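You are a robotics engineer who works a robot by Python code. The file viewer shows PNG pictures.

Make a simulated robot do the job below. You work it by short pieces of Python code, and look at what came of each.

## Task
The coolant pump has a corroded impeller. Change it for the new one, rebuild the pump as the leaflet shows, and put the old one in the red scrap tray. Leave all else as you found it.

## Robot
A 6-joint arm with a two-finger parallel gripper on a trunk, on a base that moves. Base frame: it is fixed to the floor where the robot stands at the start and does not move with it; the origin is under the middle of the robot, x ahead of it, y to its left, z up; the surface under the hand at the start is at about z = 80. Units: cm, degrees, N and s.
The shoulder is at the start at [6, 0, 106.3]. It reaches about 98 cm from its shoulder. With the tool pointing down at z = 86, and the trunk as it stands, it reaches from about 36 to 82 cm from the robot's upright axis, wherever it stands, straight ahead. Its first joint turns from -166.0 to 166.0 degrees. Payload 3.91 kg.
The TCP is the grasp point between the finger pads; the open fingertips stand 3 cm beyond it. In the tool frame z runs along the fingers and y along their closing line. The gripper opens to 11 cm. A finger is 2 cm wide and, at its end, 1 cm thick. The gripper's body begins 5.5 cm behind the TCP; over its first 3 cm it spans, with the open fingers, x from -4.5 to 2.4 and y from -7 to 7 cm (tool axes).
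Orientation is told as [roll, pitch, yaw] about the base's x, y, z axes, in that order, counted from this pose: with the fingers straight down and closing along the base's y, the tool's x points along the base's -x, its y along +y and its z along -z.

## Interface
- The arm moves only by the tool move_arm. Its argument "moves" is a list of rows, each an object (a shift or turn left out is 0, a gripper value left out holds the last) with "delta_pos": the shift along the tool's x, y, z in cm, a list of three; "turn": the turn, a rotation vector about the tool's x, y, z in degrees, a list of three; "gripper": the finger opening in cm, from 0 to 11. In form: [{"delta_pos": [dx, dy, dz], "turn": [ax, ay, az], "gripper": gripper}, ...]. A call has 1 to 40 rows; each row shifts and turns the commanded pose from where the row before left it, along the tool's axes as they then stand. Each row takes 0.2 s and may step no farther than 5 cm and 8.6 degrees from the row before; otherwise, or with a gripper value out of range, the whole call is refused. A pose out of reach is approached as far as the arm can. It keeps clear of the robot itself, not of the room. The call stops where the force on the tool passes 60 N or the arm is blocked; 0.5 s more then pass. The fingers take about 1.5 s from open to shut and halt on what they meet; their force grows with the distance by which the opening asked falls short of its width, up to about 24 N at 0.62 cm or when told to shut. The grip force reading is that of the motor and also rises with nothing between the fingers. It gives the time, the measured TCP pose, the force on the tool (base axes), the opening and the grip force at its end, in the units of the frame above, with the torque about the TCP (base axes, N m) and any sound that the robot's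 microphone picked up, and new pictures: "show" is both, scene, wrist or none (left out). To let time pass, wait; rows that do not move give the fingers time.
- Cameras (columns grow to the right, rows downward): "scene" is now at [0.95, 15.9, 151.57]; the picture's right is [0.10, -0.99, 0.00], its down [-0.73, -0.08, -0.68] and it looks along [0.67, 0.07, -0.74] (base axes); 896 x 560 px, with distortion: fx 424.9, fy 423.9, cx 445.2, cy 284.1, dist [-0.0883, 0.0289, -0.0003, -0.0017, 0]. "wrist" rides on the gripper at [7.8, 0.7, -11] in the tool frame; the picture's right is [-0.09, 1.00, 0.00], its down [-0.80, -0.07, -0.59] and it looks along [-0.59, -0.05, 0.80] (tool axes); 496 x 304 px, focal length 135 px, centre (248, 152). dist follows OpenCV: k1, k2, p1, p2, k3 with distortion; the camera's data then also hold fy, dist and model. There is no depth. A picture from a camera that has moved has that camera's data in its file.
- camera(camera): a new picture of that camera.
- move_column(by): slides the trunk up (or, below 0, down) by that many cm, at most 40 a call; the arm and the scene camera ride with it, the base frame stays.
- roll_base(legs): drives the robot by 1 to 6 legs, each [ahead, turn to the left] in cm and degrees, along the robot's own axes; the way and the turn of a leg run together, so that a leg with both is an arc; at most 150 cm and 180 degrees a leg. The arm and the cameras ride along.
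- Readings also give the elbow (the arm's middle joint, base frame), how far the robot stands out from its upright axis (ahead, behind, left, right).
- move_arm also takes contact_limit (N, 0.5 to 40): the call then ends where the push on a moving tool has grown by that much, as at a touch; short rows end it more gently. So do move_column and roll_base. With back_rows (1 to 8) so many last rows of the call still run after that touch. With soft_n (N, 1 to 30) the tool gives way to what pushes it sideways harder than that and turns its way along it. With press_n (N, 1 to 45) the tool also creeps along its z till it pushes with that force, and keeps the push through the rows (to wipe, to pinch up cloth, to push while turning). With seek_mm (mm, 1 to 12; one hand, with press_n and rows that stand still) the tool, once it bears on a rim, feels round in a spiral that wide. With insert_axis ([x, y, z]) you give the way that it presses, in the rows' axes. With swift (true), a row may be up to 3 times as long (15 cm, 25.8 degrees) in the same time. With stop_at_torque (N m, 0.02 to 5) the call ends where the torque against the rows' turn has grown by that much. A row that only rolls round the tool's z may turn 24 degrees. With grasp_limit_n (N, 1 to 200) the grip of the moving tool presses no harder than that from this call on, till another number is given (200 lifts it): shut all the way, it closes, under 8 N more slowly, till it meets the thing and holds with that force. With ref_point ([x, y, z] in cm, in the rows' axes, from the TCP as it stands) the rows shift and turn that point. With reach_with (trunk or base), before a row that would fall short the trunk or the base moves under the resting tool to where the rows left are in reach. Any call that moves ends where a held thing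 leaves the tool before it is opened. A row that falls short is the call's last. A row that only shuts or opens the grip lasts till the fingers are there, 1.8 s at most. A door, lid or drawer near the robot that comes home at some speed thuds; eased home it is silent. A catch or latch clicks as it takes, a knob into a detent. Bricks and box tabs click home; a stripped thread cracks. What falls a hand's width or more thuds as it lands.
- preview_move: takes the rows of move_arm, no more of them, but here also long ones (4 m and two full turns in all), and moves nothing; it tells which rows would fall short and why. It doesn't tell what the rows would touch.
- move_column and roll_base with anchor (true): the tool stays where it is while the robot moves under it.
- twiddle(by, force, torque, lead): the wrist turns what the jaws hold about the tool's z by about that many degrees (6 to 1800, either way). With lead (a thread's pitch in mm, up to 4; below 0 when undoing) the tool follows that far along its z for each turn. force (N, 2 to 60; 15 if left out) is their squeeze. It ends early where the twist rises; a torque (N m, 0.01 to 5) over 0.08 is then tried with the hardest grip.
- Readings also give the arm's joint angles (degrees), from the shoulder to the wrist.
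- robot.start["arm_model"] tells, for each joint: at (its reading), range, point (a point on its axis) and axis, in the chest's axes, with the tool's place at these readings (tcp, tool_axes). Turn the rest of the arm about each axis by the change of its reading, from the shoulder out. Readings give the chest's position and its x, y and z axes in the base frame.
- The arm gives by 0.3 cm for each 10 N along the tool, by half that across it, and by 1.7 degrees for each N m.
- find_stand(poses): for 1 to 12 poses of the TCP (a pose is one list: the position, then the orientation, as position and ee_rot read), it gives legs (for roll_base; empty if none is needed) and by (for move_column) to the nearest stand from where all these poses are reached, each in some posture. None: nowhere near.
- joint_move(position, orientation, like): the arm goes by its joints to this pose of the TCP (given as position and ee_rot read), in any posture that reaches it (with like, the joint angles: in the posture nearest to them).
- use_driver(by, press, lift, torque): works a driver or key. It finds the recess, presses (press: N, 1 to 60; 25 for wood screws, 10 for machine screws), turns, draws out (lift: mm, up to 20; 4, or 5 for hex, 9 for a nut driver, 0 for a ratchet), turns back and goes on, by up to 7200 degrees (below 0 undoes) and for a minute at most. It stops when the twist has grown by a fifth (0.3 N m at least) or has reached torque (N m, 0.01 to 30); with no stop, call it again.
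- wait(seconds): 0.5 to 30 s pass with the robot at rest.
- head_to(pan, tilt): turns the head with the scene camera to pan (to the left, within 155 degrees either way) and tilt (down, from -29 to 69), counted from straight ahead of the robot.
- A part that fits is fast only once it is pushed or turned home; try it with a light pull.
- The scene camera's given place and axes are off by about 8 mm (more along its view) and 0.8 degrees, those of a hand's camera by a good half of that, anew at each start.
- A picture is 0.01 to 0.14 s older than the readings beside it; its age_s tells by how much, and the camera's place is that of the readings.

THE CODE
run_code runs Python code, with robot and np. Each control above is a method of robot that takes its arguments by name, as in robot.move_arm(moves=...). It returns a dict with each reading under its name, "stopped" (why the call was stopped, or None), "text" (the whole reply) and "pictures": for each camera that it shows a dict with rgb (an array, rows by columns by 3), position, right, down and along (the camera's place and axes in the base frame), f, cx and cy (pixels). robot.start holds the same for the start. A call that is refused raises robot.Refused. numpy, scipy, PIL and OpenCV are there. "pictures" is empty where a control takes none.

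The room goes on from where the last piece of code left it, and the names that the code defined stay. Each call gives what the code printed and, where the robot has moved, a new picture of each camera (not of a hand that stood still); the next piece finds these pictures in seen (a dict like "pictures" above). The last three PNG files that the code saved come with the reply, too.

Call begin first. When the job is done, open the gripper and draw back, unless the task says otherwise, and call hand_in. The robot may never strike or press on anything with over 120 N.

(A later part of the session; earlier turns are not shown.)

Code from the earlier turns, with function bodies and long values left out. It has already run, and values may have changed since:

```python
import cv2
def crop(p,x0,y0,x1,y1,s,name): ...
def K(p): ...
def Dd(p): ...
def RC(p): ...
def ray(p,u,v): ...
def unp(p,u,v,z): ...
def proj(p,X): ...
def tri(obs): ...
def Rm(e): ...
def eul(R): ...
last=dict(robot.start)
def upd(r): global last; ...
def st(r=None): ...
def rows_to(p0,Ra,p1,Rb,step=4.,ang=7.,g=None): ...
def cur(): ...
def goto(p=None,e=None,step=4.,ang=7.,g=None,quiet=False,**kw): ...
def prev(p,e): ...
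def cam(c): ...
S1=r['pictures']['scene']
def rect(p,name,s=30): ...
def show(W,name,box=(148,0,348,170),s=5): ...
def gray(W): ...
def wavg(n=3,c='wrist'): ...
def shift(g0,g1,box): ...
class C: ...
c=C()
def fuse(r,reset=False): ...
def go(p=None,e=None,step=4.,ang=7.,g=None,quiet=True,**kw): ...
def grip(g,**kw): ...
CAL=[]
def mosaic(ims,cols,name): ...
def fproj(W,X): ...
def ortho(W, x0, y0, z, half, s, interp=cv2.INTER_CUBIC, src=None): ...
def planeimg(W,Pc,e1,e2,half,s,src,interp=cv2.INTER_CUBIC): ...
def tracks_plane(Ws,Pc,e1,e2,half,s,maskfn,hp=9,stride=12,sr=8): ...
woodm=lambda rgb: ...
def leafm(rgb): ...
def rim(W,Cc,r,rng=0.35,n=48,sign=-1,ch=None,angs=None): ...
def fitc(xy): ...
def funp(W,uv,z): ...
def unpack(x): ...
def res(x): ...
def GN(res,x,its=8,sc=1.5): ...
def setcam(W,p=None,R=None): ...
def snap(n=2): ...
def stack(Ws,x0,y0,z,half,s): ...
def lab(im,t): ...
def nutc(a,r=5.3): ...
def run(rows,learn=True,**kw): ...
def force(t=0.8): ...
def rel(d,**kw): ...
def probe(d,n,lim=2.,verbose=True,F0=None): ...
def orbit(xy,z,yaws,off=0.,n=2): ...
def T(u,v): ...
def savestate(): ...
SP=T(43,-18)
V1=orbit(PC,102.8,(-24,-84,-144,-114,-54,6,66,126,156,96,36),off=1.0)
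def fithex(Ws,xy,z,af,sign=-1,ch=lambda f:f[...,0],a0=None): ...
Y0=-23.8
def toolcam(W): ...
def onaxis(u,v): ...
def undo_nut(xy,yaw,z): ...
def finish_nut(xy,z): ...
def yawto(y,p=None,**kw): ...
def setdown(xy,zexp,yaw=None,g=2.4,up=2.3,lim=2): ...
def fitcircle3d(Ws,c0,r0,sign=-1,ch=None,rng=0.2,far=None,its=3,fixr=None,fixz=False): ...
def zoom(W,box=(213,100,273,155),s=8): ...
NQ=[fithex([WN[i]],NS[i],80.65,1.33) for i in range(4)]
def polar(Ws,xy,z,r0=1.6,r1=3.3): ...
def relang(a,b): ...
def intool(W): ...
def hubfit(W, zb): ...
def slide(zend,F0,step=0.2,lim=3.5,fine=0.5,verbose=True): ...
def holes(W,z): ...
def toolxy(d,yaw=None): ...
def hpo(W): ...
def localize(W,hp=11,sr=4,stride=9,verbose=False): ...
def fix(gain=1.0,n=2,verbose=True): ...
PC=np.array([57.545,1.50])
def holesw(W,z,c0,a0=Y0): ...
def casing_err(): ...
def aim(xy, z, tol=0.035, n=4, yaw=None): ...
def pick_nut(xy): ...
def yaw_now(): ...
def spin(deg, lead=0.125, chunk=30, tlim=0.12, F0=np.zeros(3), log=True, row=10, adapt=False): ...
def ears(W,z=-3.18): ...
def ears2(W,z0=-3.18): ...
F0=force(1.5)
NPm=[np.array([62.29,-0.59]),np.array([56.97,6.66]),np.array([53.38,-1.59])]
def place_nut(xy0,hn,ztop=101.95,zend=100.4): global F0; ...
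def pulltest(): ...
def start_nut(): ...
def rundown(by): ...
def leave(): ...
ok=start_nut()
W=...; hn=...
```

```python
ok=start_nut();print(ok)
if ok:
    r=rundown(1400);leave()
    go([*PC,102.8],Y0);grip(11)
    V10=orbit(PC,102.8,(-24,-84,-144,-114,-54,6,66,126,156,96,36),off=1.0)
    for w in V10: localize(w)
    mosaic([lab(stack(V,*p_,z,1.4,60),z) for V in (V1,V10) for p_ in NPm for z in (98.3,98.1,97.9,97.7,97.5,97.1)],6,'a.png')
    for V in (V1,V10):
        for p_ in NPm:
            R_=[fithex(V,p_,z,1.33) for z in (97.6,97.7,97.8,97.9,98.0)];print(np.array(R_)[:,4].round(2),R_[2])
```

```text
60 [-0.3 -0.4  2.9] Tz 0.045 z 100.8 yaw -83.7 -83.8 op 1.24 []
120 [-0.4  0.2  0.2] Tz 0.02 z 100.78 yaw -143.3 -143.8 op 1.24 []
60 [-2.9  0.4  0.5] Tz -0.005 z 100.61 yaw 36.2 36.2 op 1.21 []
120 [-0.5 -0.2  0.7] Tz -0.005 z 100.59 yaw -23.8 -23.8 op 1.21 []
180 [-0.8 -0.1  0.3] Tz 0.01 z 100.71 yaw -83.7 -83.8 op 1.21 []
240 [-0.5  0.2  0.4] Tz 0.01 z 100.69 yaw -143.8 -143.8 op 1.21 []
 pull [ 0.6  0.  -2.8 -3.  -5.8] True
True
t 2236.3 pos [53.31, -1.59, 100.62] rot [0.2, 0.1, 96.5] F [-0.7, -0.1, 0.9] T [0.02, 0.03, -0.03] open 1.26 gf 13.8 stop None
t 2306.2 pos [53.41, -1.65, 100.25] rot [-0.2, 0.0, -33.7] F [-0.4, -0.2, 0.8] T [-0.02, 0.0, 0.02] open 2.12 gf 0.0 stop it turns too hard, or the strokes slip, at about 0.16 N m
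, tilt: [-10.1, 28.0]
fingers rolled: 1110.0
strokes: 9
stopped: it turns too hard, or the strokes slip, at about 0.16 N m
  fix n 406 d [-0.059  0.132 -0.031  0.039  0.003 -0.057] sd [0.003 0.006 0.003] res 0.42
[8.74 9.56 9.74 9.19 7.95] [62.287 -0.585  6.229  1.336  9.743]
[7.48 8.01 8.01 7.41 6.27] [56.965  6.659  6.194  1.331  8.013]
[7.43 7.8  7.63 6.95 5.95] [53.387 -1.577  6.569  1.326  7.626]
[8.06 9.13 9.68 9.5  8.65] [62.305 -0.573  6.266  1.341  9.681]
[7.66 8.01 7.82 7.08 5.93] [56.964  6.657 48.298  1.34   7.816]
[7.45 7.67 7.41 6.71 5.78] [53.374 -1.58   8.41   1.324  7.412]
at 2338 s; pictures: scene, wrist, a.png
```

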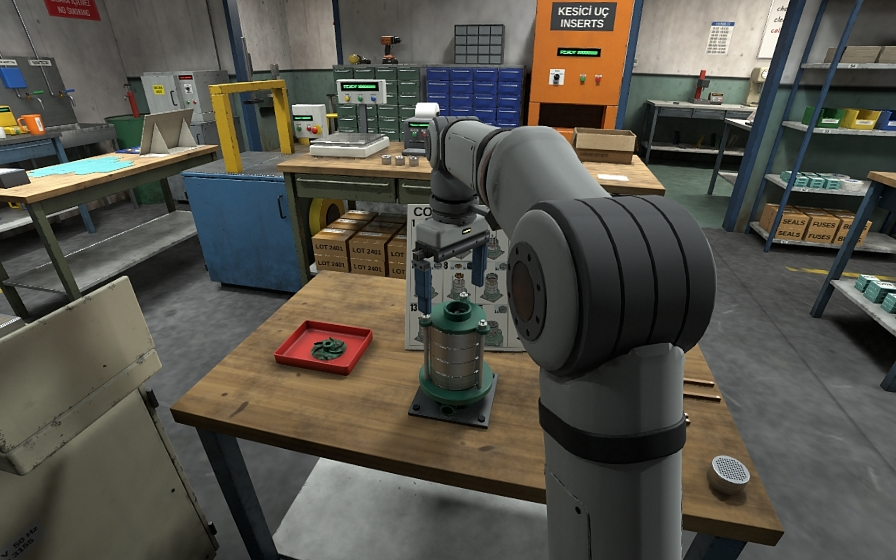

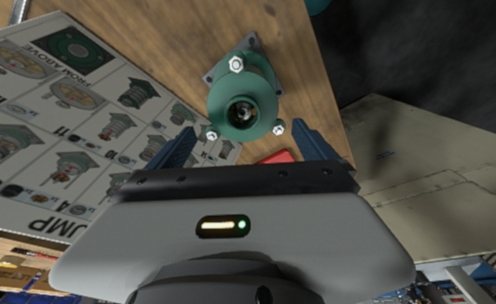

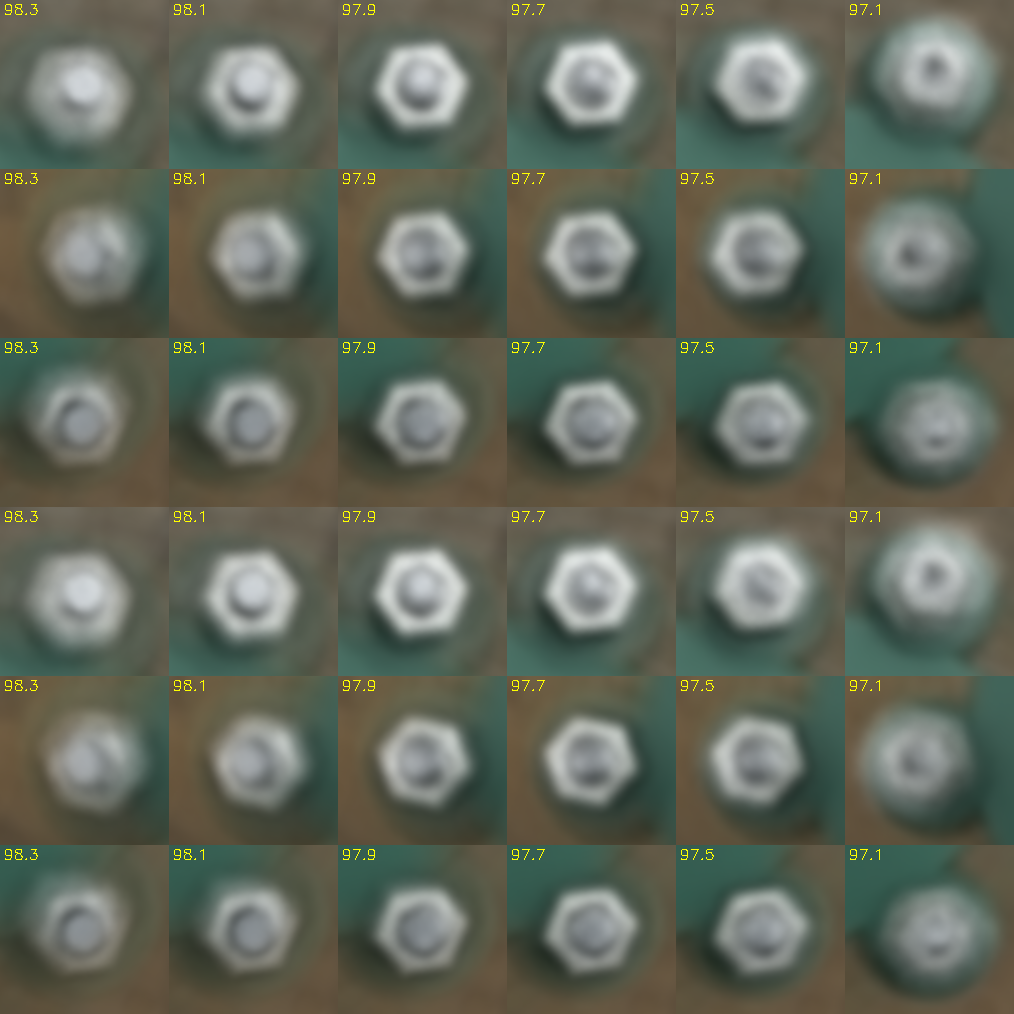

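```python
def to_nut(xy,flat,z=100.33,yaw0=30):
    yaw=flat-90+60*round((yaw0-(flat-90))/60)
    go([*c.p[:2],102.6]);go([*xy,102.6],Y0,g=2.4);fix(0.7,verbose=False);go([*xy,102.6],yaw);r=go([*xy,z],step=0.2,contact_limit=2.5,quiet=False);c.yaw=yaw;return not r['stopped']
def tz(n=6): 
    return np.mean([upd(robot.wait(seconds=0.5))['wrist_torque'][2] for i in range(n)])
def snug(tl=0.15,maxdeg=40):
    grip(0,grasp_limit_n=200);robot.wait(seconds=0.5);t0=tz();o0=last['opening'];d=0;log=[]
    while d<maxdeg:
        run([dict(turn=[0,0,2.])],learn=False);d+=2;t=tz(4);log.append((d,round(float(t),3),last['opening']))
        if abs(t)>tl or last['opening']>o0+0.08: break
    print(' snug',round(t0,3),o0,log);run([dict(turn=[0,0,-1.])],learn=False);grip(2.4)
if to_nut(NPm[0],6.3,100.36,90):
    grip(0,grasp_limit_n=15)
    r=robot.twiddle(by=600,force=15,lead=1.25);fuse(r,True);st();print(r['text'].split('head pan')[1]);leave()
if to_nut(NPm[1],48.3): snug();leave()
if to_nut(NPm[2],8.4): snug();leave()
go([*NPm[0],102.2],Y0);W=fix(0.7);qa=fithex([W],NPm[0],97.75,1.33);print(qa)
if to_nut(NPm[0],qa[2]): snug();leave()
```

```text
t 2348.3 pos [62.45, -0.57, 100.28] rot [0.1, -0.2, 96.2] F [0.6, -0.1, 0.4] T [0.01, 0.0, 0.04] open 2.45 gf 0.1 stop None
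t 2370.6 pos [62.37, -0.72, 100.13] rot [-0.3, -0.1, -55.2] F [0.4, -0.6, -0.2] T [0.04, -0.01, -0.01] open 2.14 gf 0.1 stop it turns too hard, or the strokes slip, at about 0.21 N m
, tilt: [-10.1, 28.0]
fingers rolled: 257.0
strokes: 4
stopped: it turns too hard, or the strokes slip, at about 0.21 N m
  fix n 381 d [-0.021 -0.06   0.058  0.146 -0.081 -0.183] sd [0.006 0.008 0.003] res 0.53
t 2381.0 pos [56.9, 6.82, 100.32] rot [0.1, 0.0, 18.1] F [-0.1, -0.1, -0.6] T [0.0, 0.02, 0.0] open 2.42 gf 0.0 stop None
 snug -0.002 1.22 [(2, 0.07, 1.22), (4, 0.078, 1.22), (6, 0.095, 1.22), (8, 0.103, 1.22), (10, 0.08, 1.22), (12, 0.075, 1.22), (14, 0.105, 1.23), (16, 0.098, 1.23), (18, 0.107, 1.23), (20, 0.115, 1.23), (22, 0.117, 1.23), (24, 0.09, 1.23), (26, 0.125, 1.23), (28, 0.14, 1.23), (30, 0.133, 1.24), (32, 0.135, 1.24), (34, 0.16, 1.24)]
  fix n 433 d [-0.034  0.011 -0.088 -0.003  0.08   0.061] sd [0.005 0.007 0.003] res 0.63
t 2439.1 pos [53.22, -1.62, 100.4] rot [-0.1, 0.0, 38.3] F [0.4, -0.4, -0.3] T [0.01, 0.01, -0.01] open 2.45 gf 0.0 stop None
 snug 0.017 1.22 [(2, 0.097, 1.23), (4, 0.128, 1.23), (6, 0.173, 1.24)]
  fix n 406 d [-0.034  0.086 -0.066 -0.089  0.042  0.066] sd [0.004 0.007 0.003] res 0.46
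  fix n 380 d [-0.007 -0.005  0.049 -0.081  0.044  0.094] sd [0.006 0.007 0.003] res 0.43
[62.308 -0.611 32.258  1.356 10.777]
t 2463.2 pos [62.36, -0.73, 100.31] rot [-0.2, 0.1, 1.9] F [-0.8, 0.6, -0.4] T [0.0, -0.02, -0.01] open 2.33 gf 0.1 stop None
 snug 0.07 1.22 [(2, 0.098, 1.23), (4, 0.105, 1.23), (6, 0.098, 1.23), (8, 0.113, 1.23), (10, 0.133, 1.23), (12, 0.105, 1.23), (14, 0.115, 1.23), (16, 0.125, 1.24), (18, 0.14, 1.24), (20, 0.103, 1.24), (22, 0.158, 1.28)]
  fix n 377 d [-0.007  0.009 -0.064  0.086 -0.342 -0.165] sd [0.006 0.007 0.003] res 0.52
at 2500 s; pictures: scene, wrist
```

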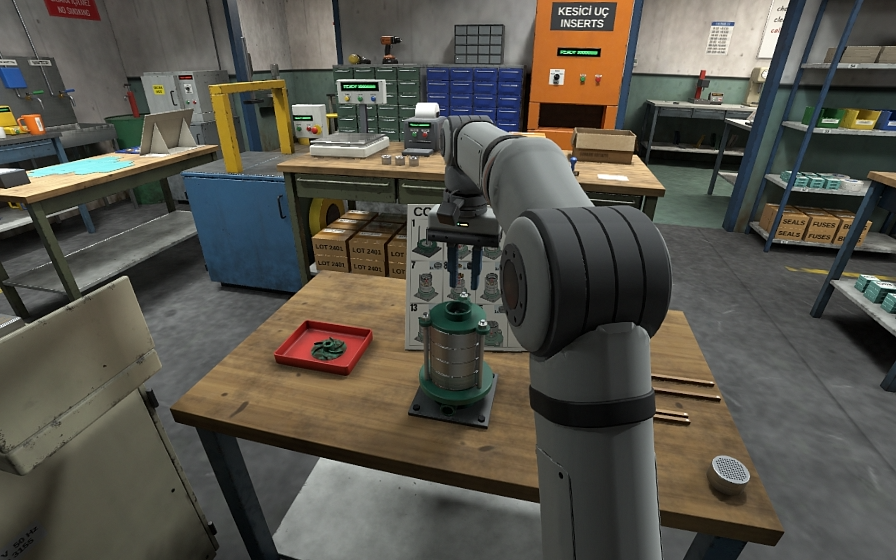

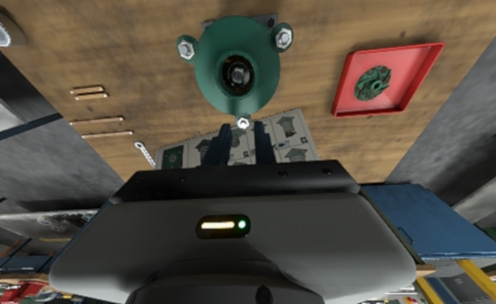

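```python
qs=fitcircle3d(V10,[*PC,98.4],1.8,sign=1,ch=lambda f:f[...,1],far=True,fixz=True);print(qs,fitcircle3d(V1,[*PC,98.4],1.8,sign=1,ch=lambda f:f[...,1],far=True,fixz=True))
go([*c.p[:2],105]);go([*SP,105],Y0,g=6.3);go([*SP,89]);go([*SP,86.5],step=0.7)
W=snap(3);q=fitcircle3d([W],[*SP,82.5],2.46,ch=lambda f:f[...,2],fixz=True,rng=0.3);print(q,SP)
go([*q[:2],86.0],step=0.3);go([*q[:2],83.85],step=0.2,contact_limit=2.5,quiet=False)
Wq0=snap(3);grip(0,grasp_limit_n=15);st();go([*c.p[:2],86],step=0.3);Wq1=snap(3)
for w in (Wq0,Wq1): print(fitcircle3d([intool(w)],[0,0,-1.35],2.46,ch=lambda f:f[...,2],fixr=2.46,rng=0.3))
mosaic([zoom(w,(203,95,283,165),6) for w in (W,Wq0,Wq1)],3,'b.png')
```

```text
[57.483  1.462 98.4    1.818  0.015] [57.557  1.476 98.4    1.822  0.016]
[ 32.098 -33.872  82.5     2.469   0.019] [ 32.138 -33.766]
t 2509.8 pos [32.28, -33.88, 83.83] rot [0.1, -0.1, -23.8] F [-0.1, 0.0, -0.1] T [0.02, 0.05, 0.0] open 6.36 gf 0.2 stop None
t 2511.5 pos [32.3, -33.89, 83.83] rot [0.0, -0.2, -23.8] F [0.4, -0.3, 0.4] T [-0.03, 0.02, 0.03] open 4.96 gf 13.8 stop None
[ 0.037 -0.034 -1.386  2.46   0.01 ]
[-0.003 -0.027 -1.326  2.46   0.011]
at 2514 s; pictures: scene, wrist, b.png
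```

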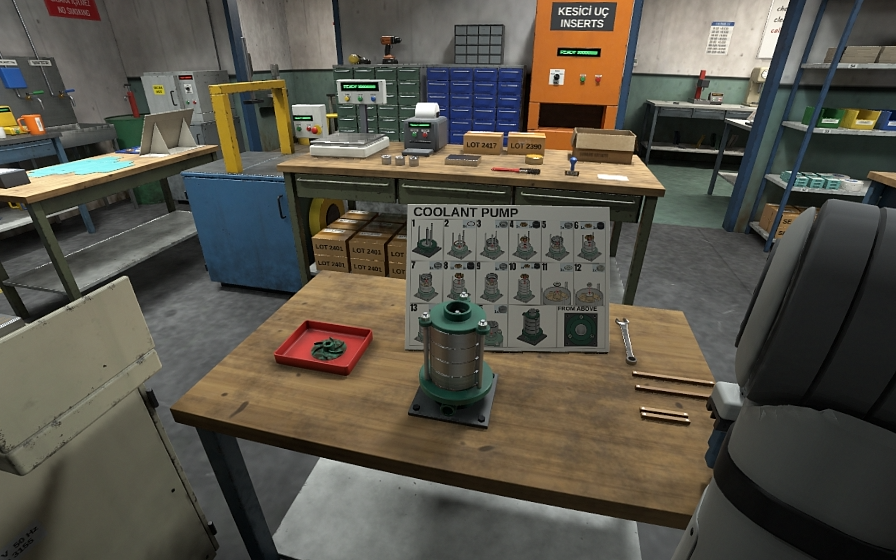

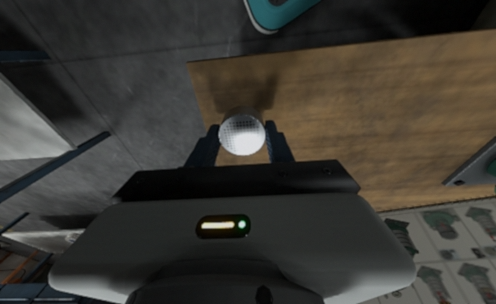

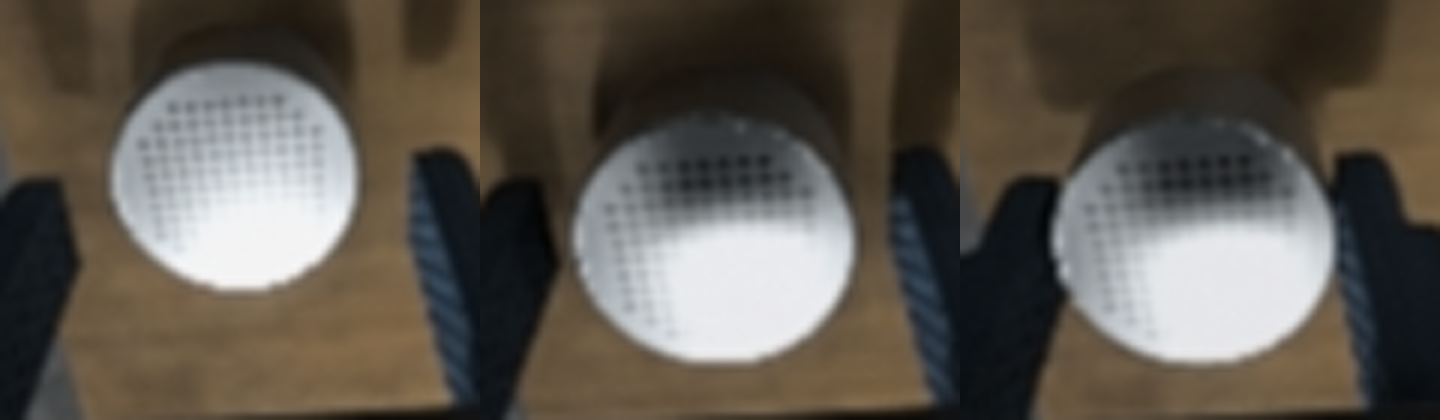

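```python
go([*c.p[:2],106]);xy=np.array([57.475,1.485]);go([*xy,106],Y0);aim(xy,103.0);F0=force(1.5)
F=slide(100.6,F0,step=0.12,lim=5,fine=0.6)
W=snap(3);print(localize(W)[0]);print(fitcircle3d([W],[*xy,99.7],2.46,ch=lambda f:f[...,0],fixr=2.46,rng=0.3))
S=wavg(4,'scene');crop(S,410,270,510,370,8,'c.png')
```

```text
aim [-0.028  0.044  0.044] [  0.129  -0.136 -23.925]
 aim [ 0.049 -0.041 -0.014] [  0.118  -0.163 -23.928]
 aim [0.043 0.081 0.007] [  0.118  -0.143 -23.927]
 aim [ 0.008 -0.007  0.047] [  0.06    0.117 -23.576]
[ 57.475   1.485 102.88 ] [ 0.02 -0.08 -0.2 ] [57.48, 1.45, 102.91]
[ 57.475   1.485 102.76 ] [-0.06  0.49  0.17] [57.43, 1.62, 102.77]
[ 57.475   1.485 102.64 ] [0.13 0.28 0.06] [57.43, 1.41, 102.64]
[ 57.475   1.485 102.52 ] [-0.53 -0.06  0.18] [57.45, 1.41, 102.6]
[ 57.475   1.485 102.4  ] [-0.06  0.17  0.09] [57.62, 1.32, 102.53]
[ 57.475   1.485 102.28 ] [ 0.14  0.23 -0.01] [57.39, 1.48, 102.32]
[ 57.475   1.485 102.16 ] [ 2.55 -0.08  0.66] [57.34, 1.46, 102.11]
[ 57.492   1.485 102.04 ] [ 2.46 -0.15  0.84] [57.34, 1.47, 102.1]
[ 57.508   1.485 101.92 ] [-0.29  0.08  0.14] [57.46, 1.43, 102.13]
[ 57.508   1.485 101.8  ] [2.34 0.12 0.73] [57.39, 1.47, 101.85]
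[ 57.524   1.485 101.68 ] [ 0.33  0.14 -0.13] [57.43, 1.46, 101.85]
[ 57.524   1.485 101.56 ] [0.24 0.35 0.2 ] [57.48, 1.43, 101.5]
[ 57.524   1.485 101.44 ] [1.75 0.   0.85] [57.37, 1.39, 101.49]
[ 57.536   1.485 101.32 ] [ 0.27 -0.21 -0.37] [57.51, 1.32, 101.31]
[ 57.536   1.485 101.24 ] [-0.15  0.54  0.24] [57.52, 1.32, 101.27]
[ 57.536   1.485 101.16 ] [0.2  0.37 0.12] [57.54, 1.44, 101.25]
[ 57.536   1.485 101.08 ] [0.23 0.33 0.13] [57.55, 1.47, 101.02]
[ 57.536   1.485 101.   ] [ 0.03 -0.13  0.09] [57.57, 1.47, 100.98]
[ 57.536   1.485 100.92 ] [0.12 0.35 0.6 ] [57.52, 1.43, 101.08]
[ 57.536   1.485 100.84 ] [-0.13 -0.16  3.36] [57.5, 1.42, 101.09]
[ 57.536   1.485 100.76 ] [ 0.09 -0.09  5.02] [57.5, 1.42, 101.09]
[ 57.47    1.44  101.013]
[57.48   1.429 99.688  2.46   0.021]
at 2552 s; pictures: scene, wrist, c.png
```

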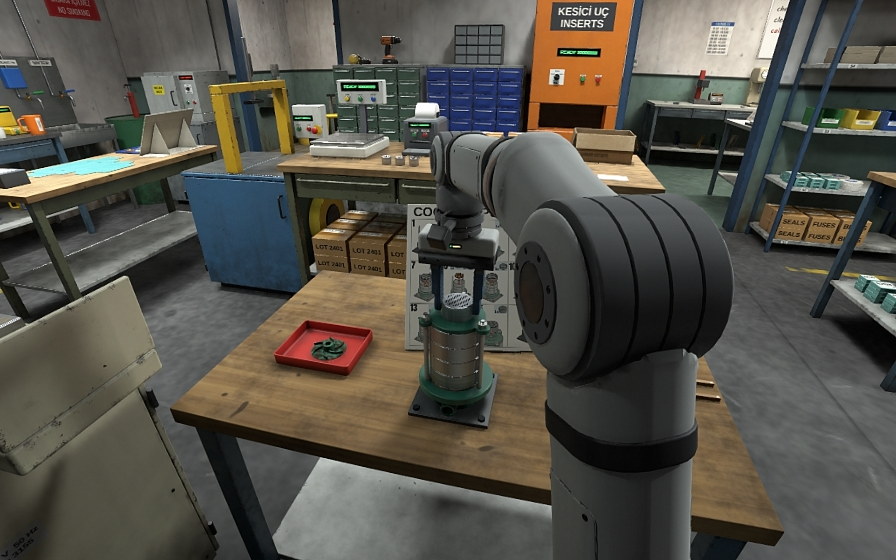

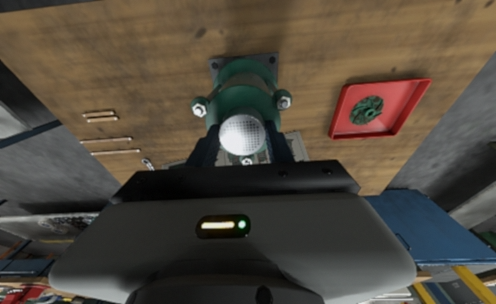

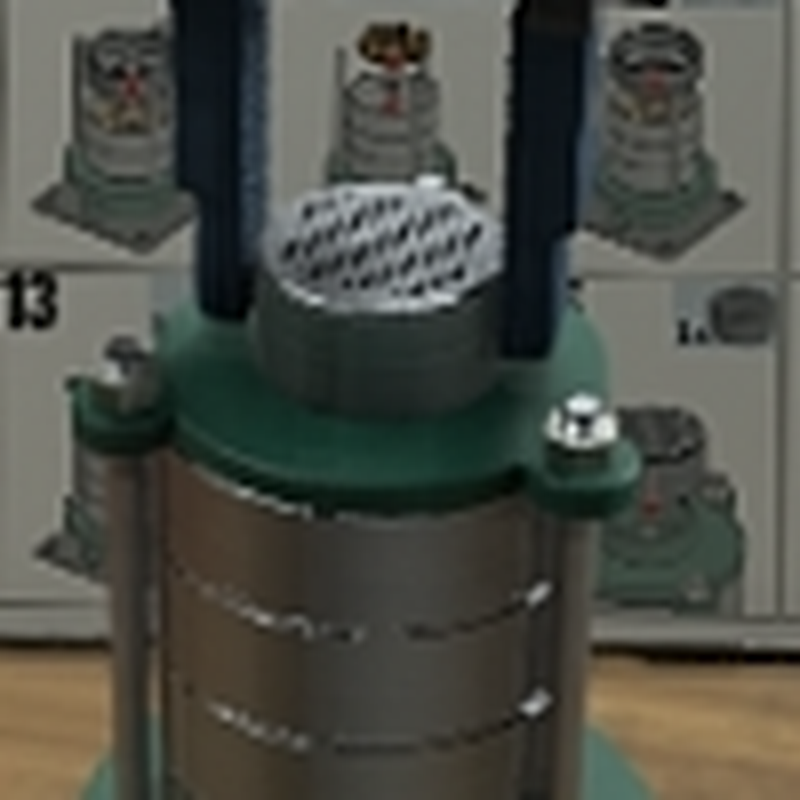

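```python
rel([0,0,0.15],learn=False);grip(5.4);grip(6.4);go([*c.p[:2],106],step=0.5,contact_limit=3);grip(11)
VF=orbit([58,2],106,(0,-80,-160,-40,40,120,60,0))
for w in VF: localize(w)
print(fitcircle3d(VF,[*PC,99.7],2.46,ch=lambda f:f[...,0],rng=0.25),fitcircle3d(CAL,[*PC,99.7],2.46,ch=lambda f:f[...,0],rng=0.25))
go([42.22,-24.77,105.92],0,quiet=False)
SF=wavg(3,'scene')
mosaic([cv2.resize(s_['rgb'][190:500,260:740],None,fx=1.6,fy=1.6,interpolation=cv2.INTER_CUBIC) for s_ in (S1,SF)],2,'a.png')
mosaic([cv2.resize(s_['rgb'][280:435,395:510],None,fx=6,fy=6,interpolation=cv2.INTER_CUBIC) for s_ in (S1,SF)],2,'b.png')
mosaic([ortho(w,62,-2,80,42,8) for w in (CAL[0],VF[0])],2,'c.png')
```

```text
[57.473  1.462 99.626  2.463  0.02 ] [57.524  1.495 99.696  2.46   0.019]
t 2583.8 pos [42.23, -24.84, 106.0] rot [0.3, 0.1, 0.0] F [1.4, 0.5, -0.3] T [0.01, 0.02, 0.01] open 10.99 gf 0.0 stop None
at 2584 s; pictures: scene, wrist, a.png, b.png, c.png
```

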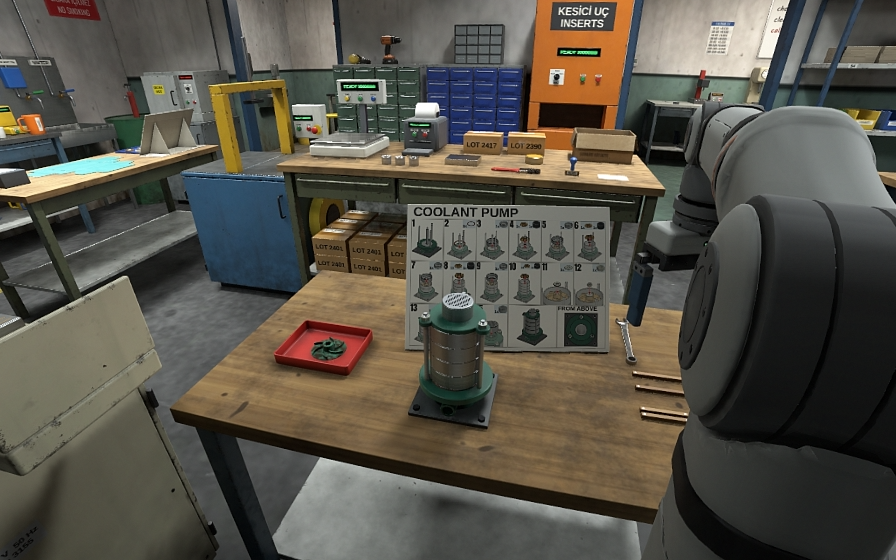

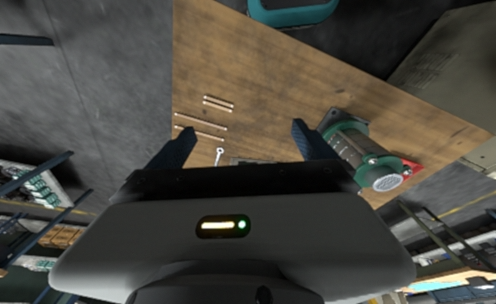

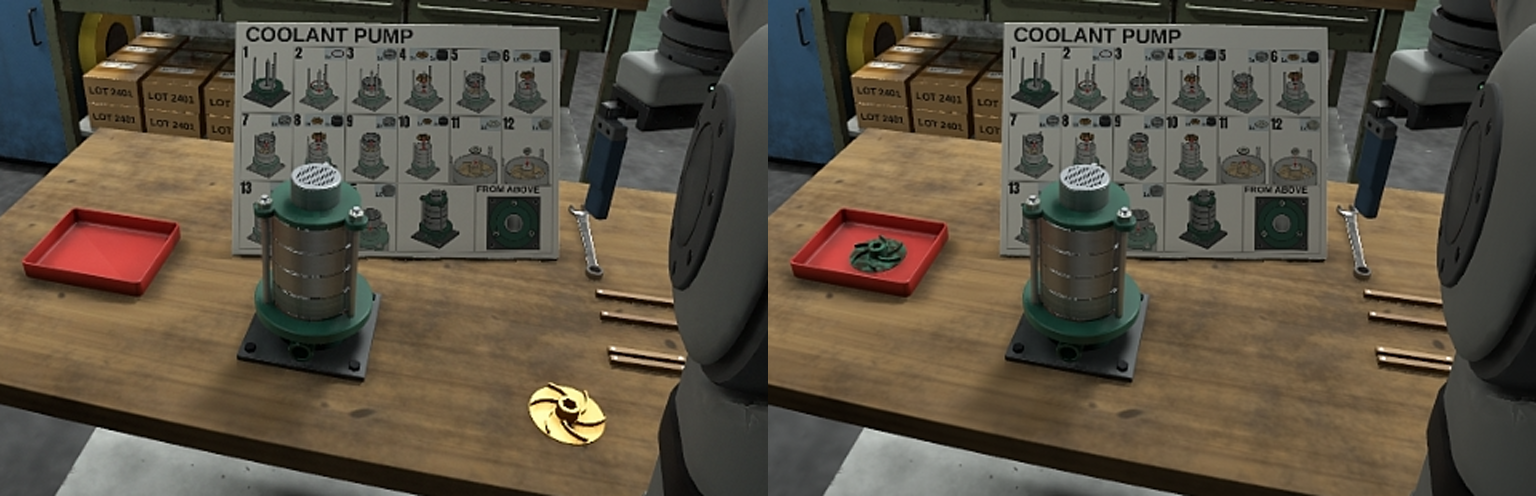

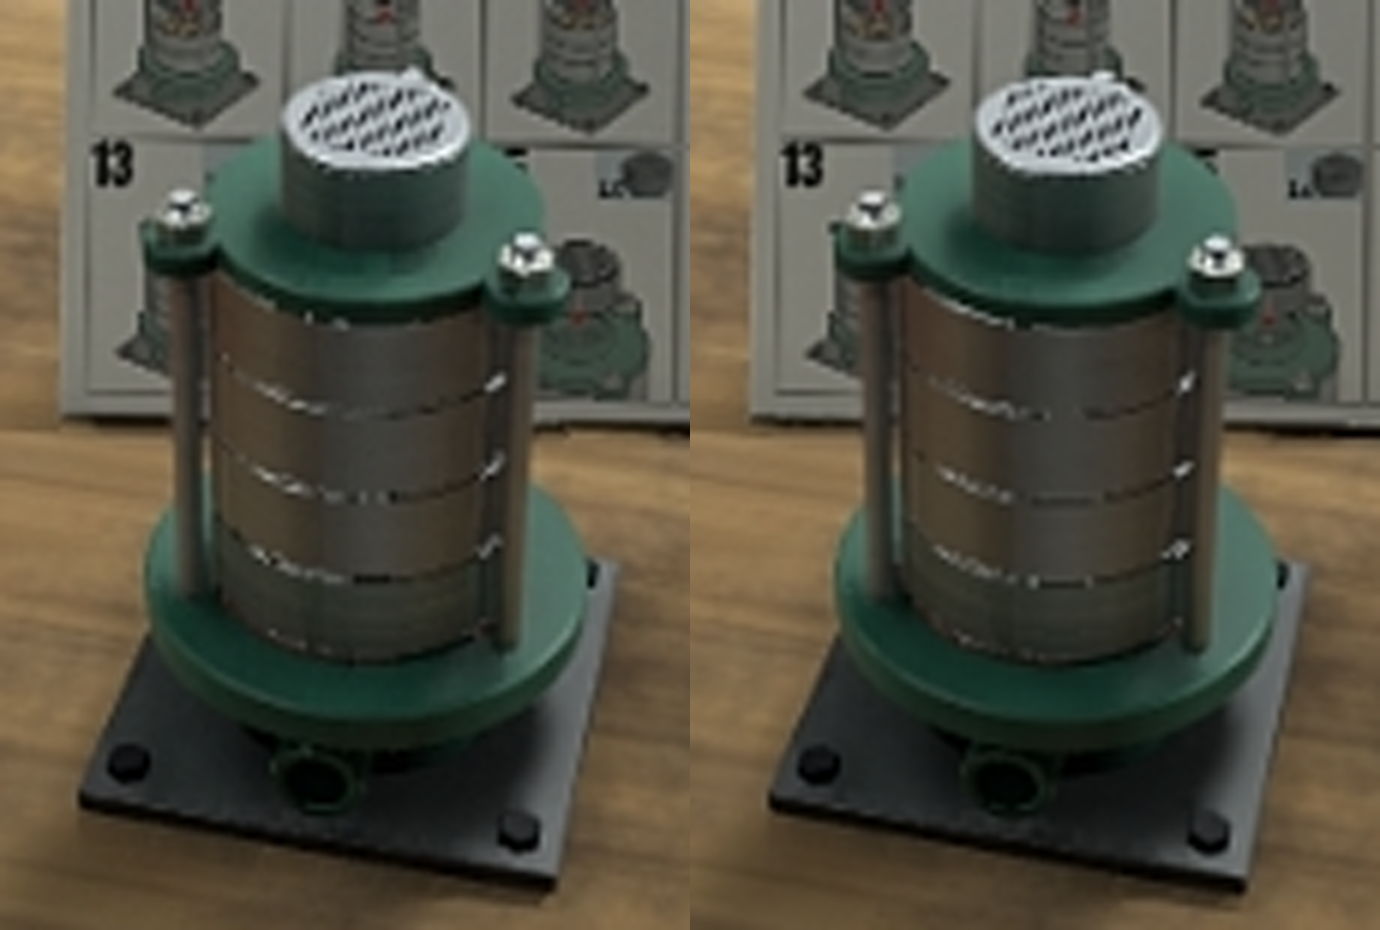

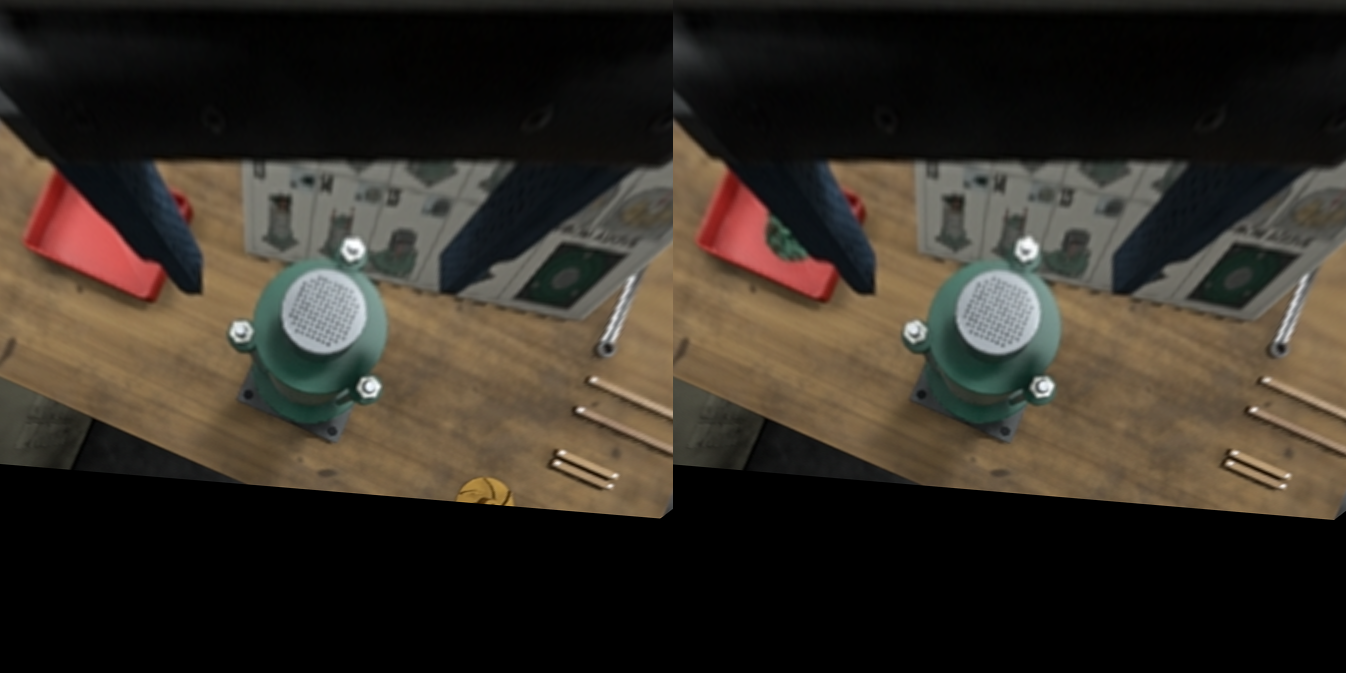

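Request:
hand_in()

```text
Handed in.
```

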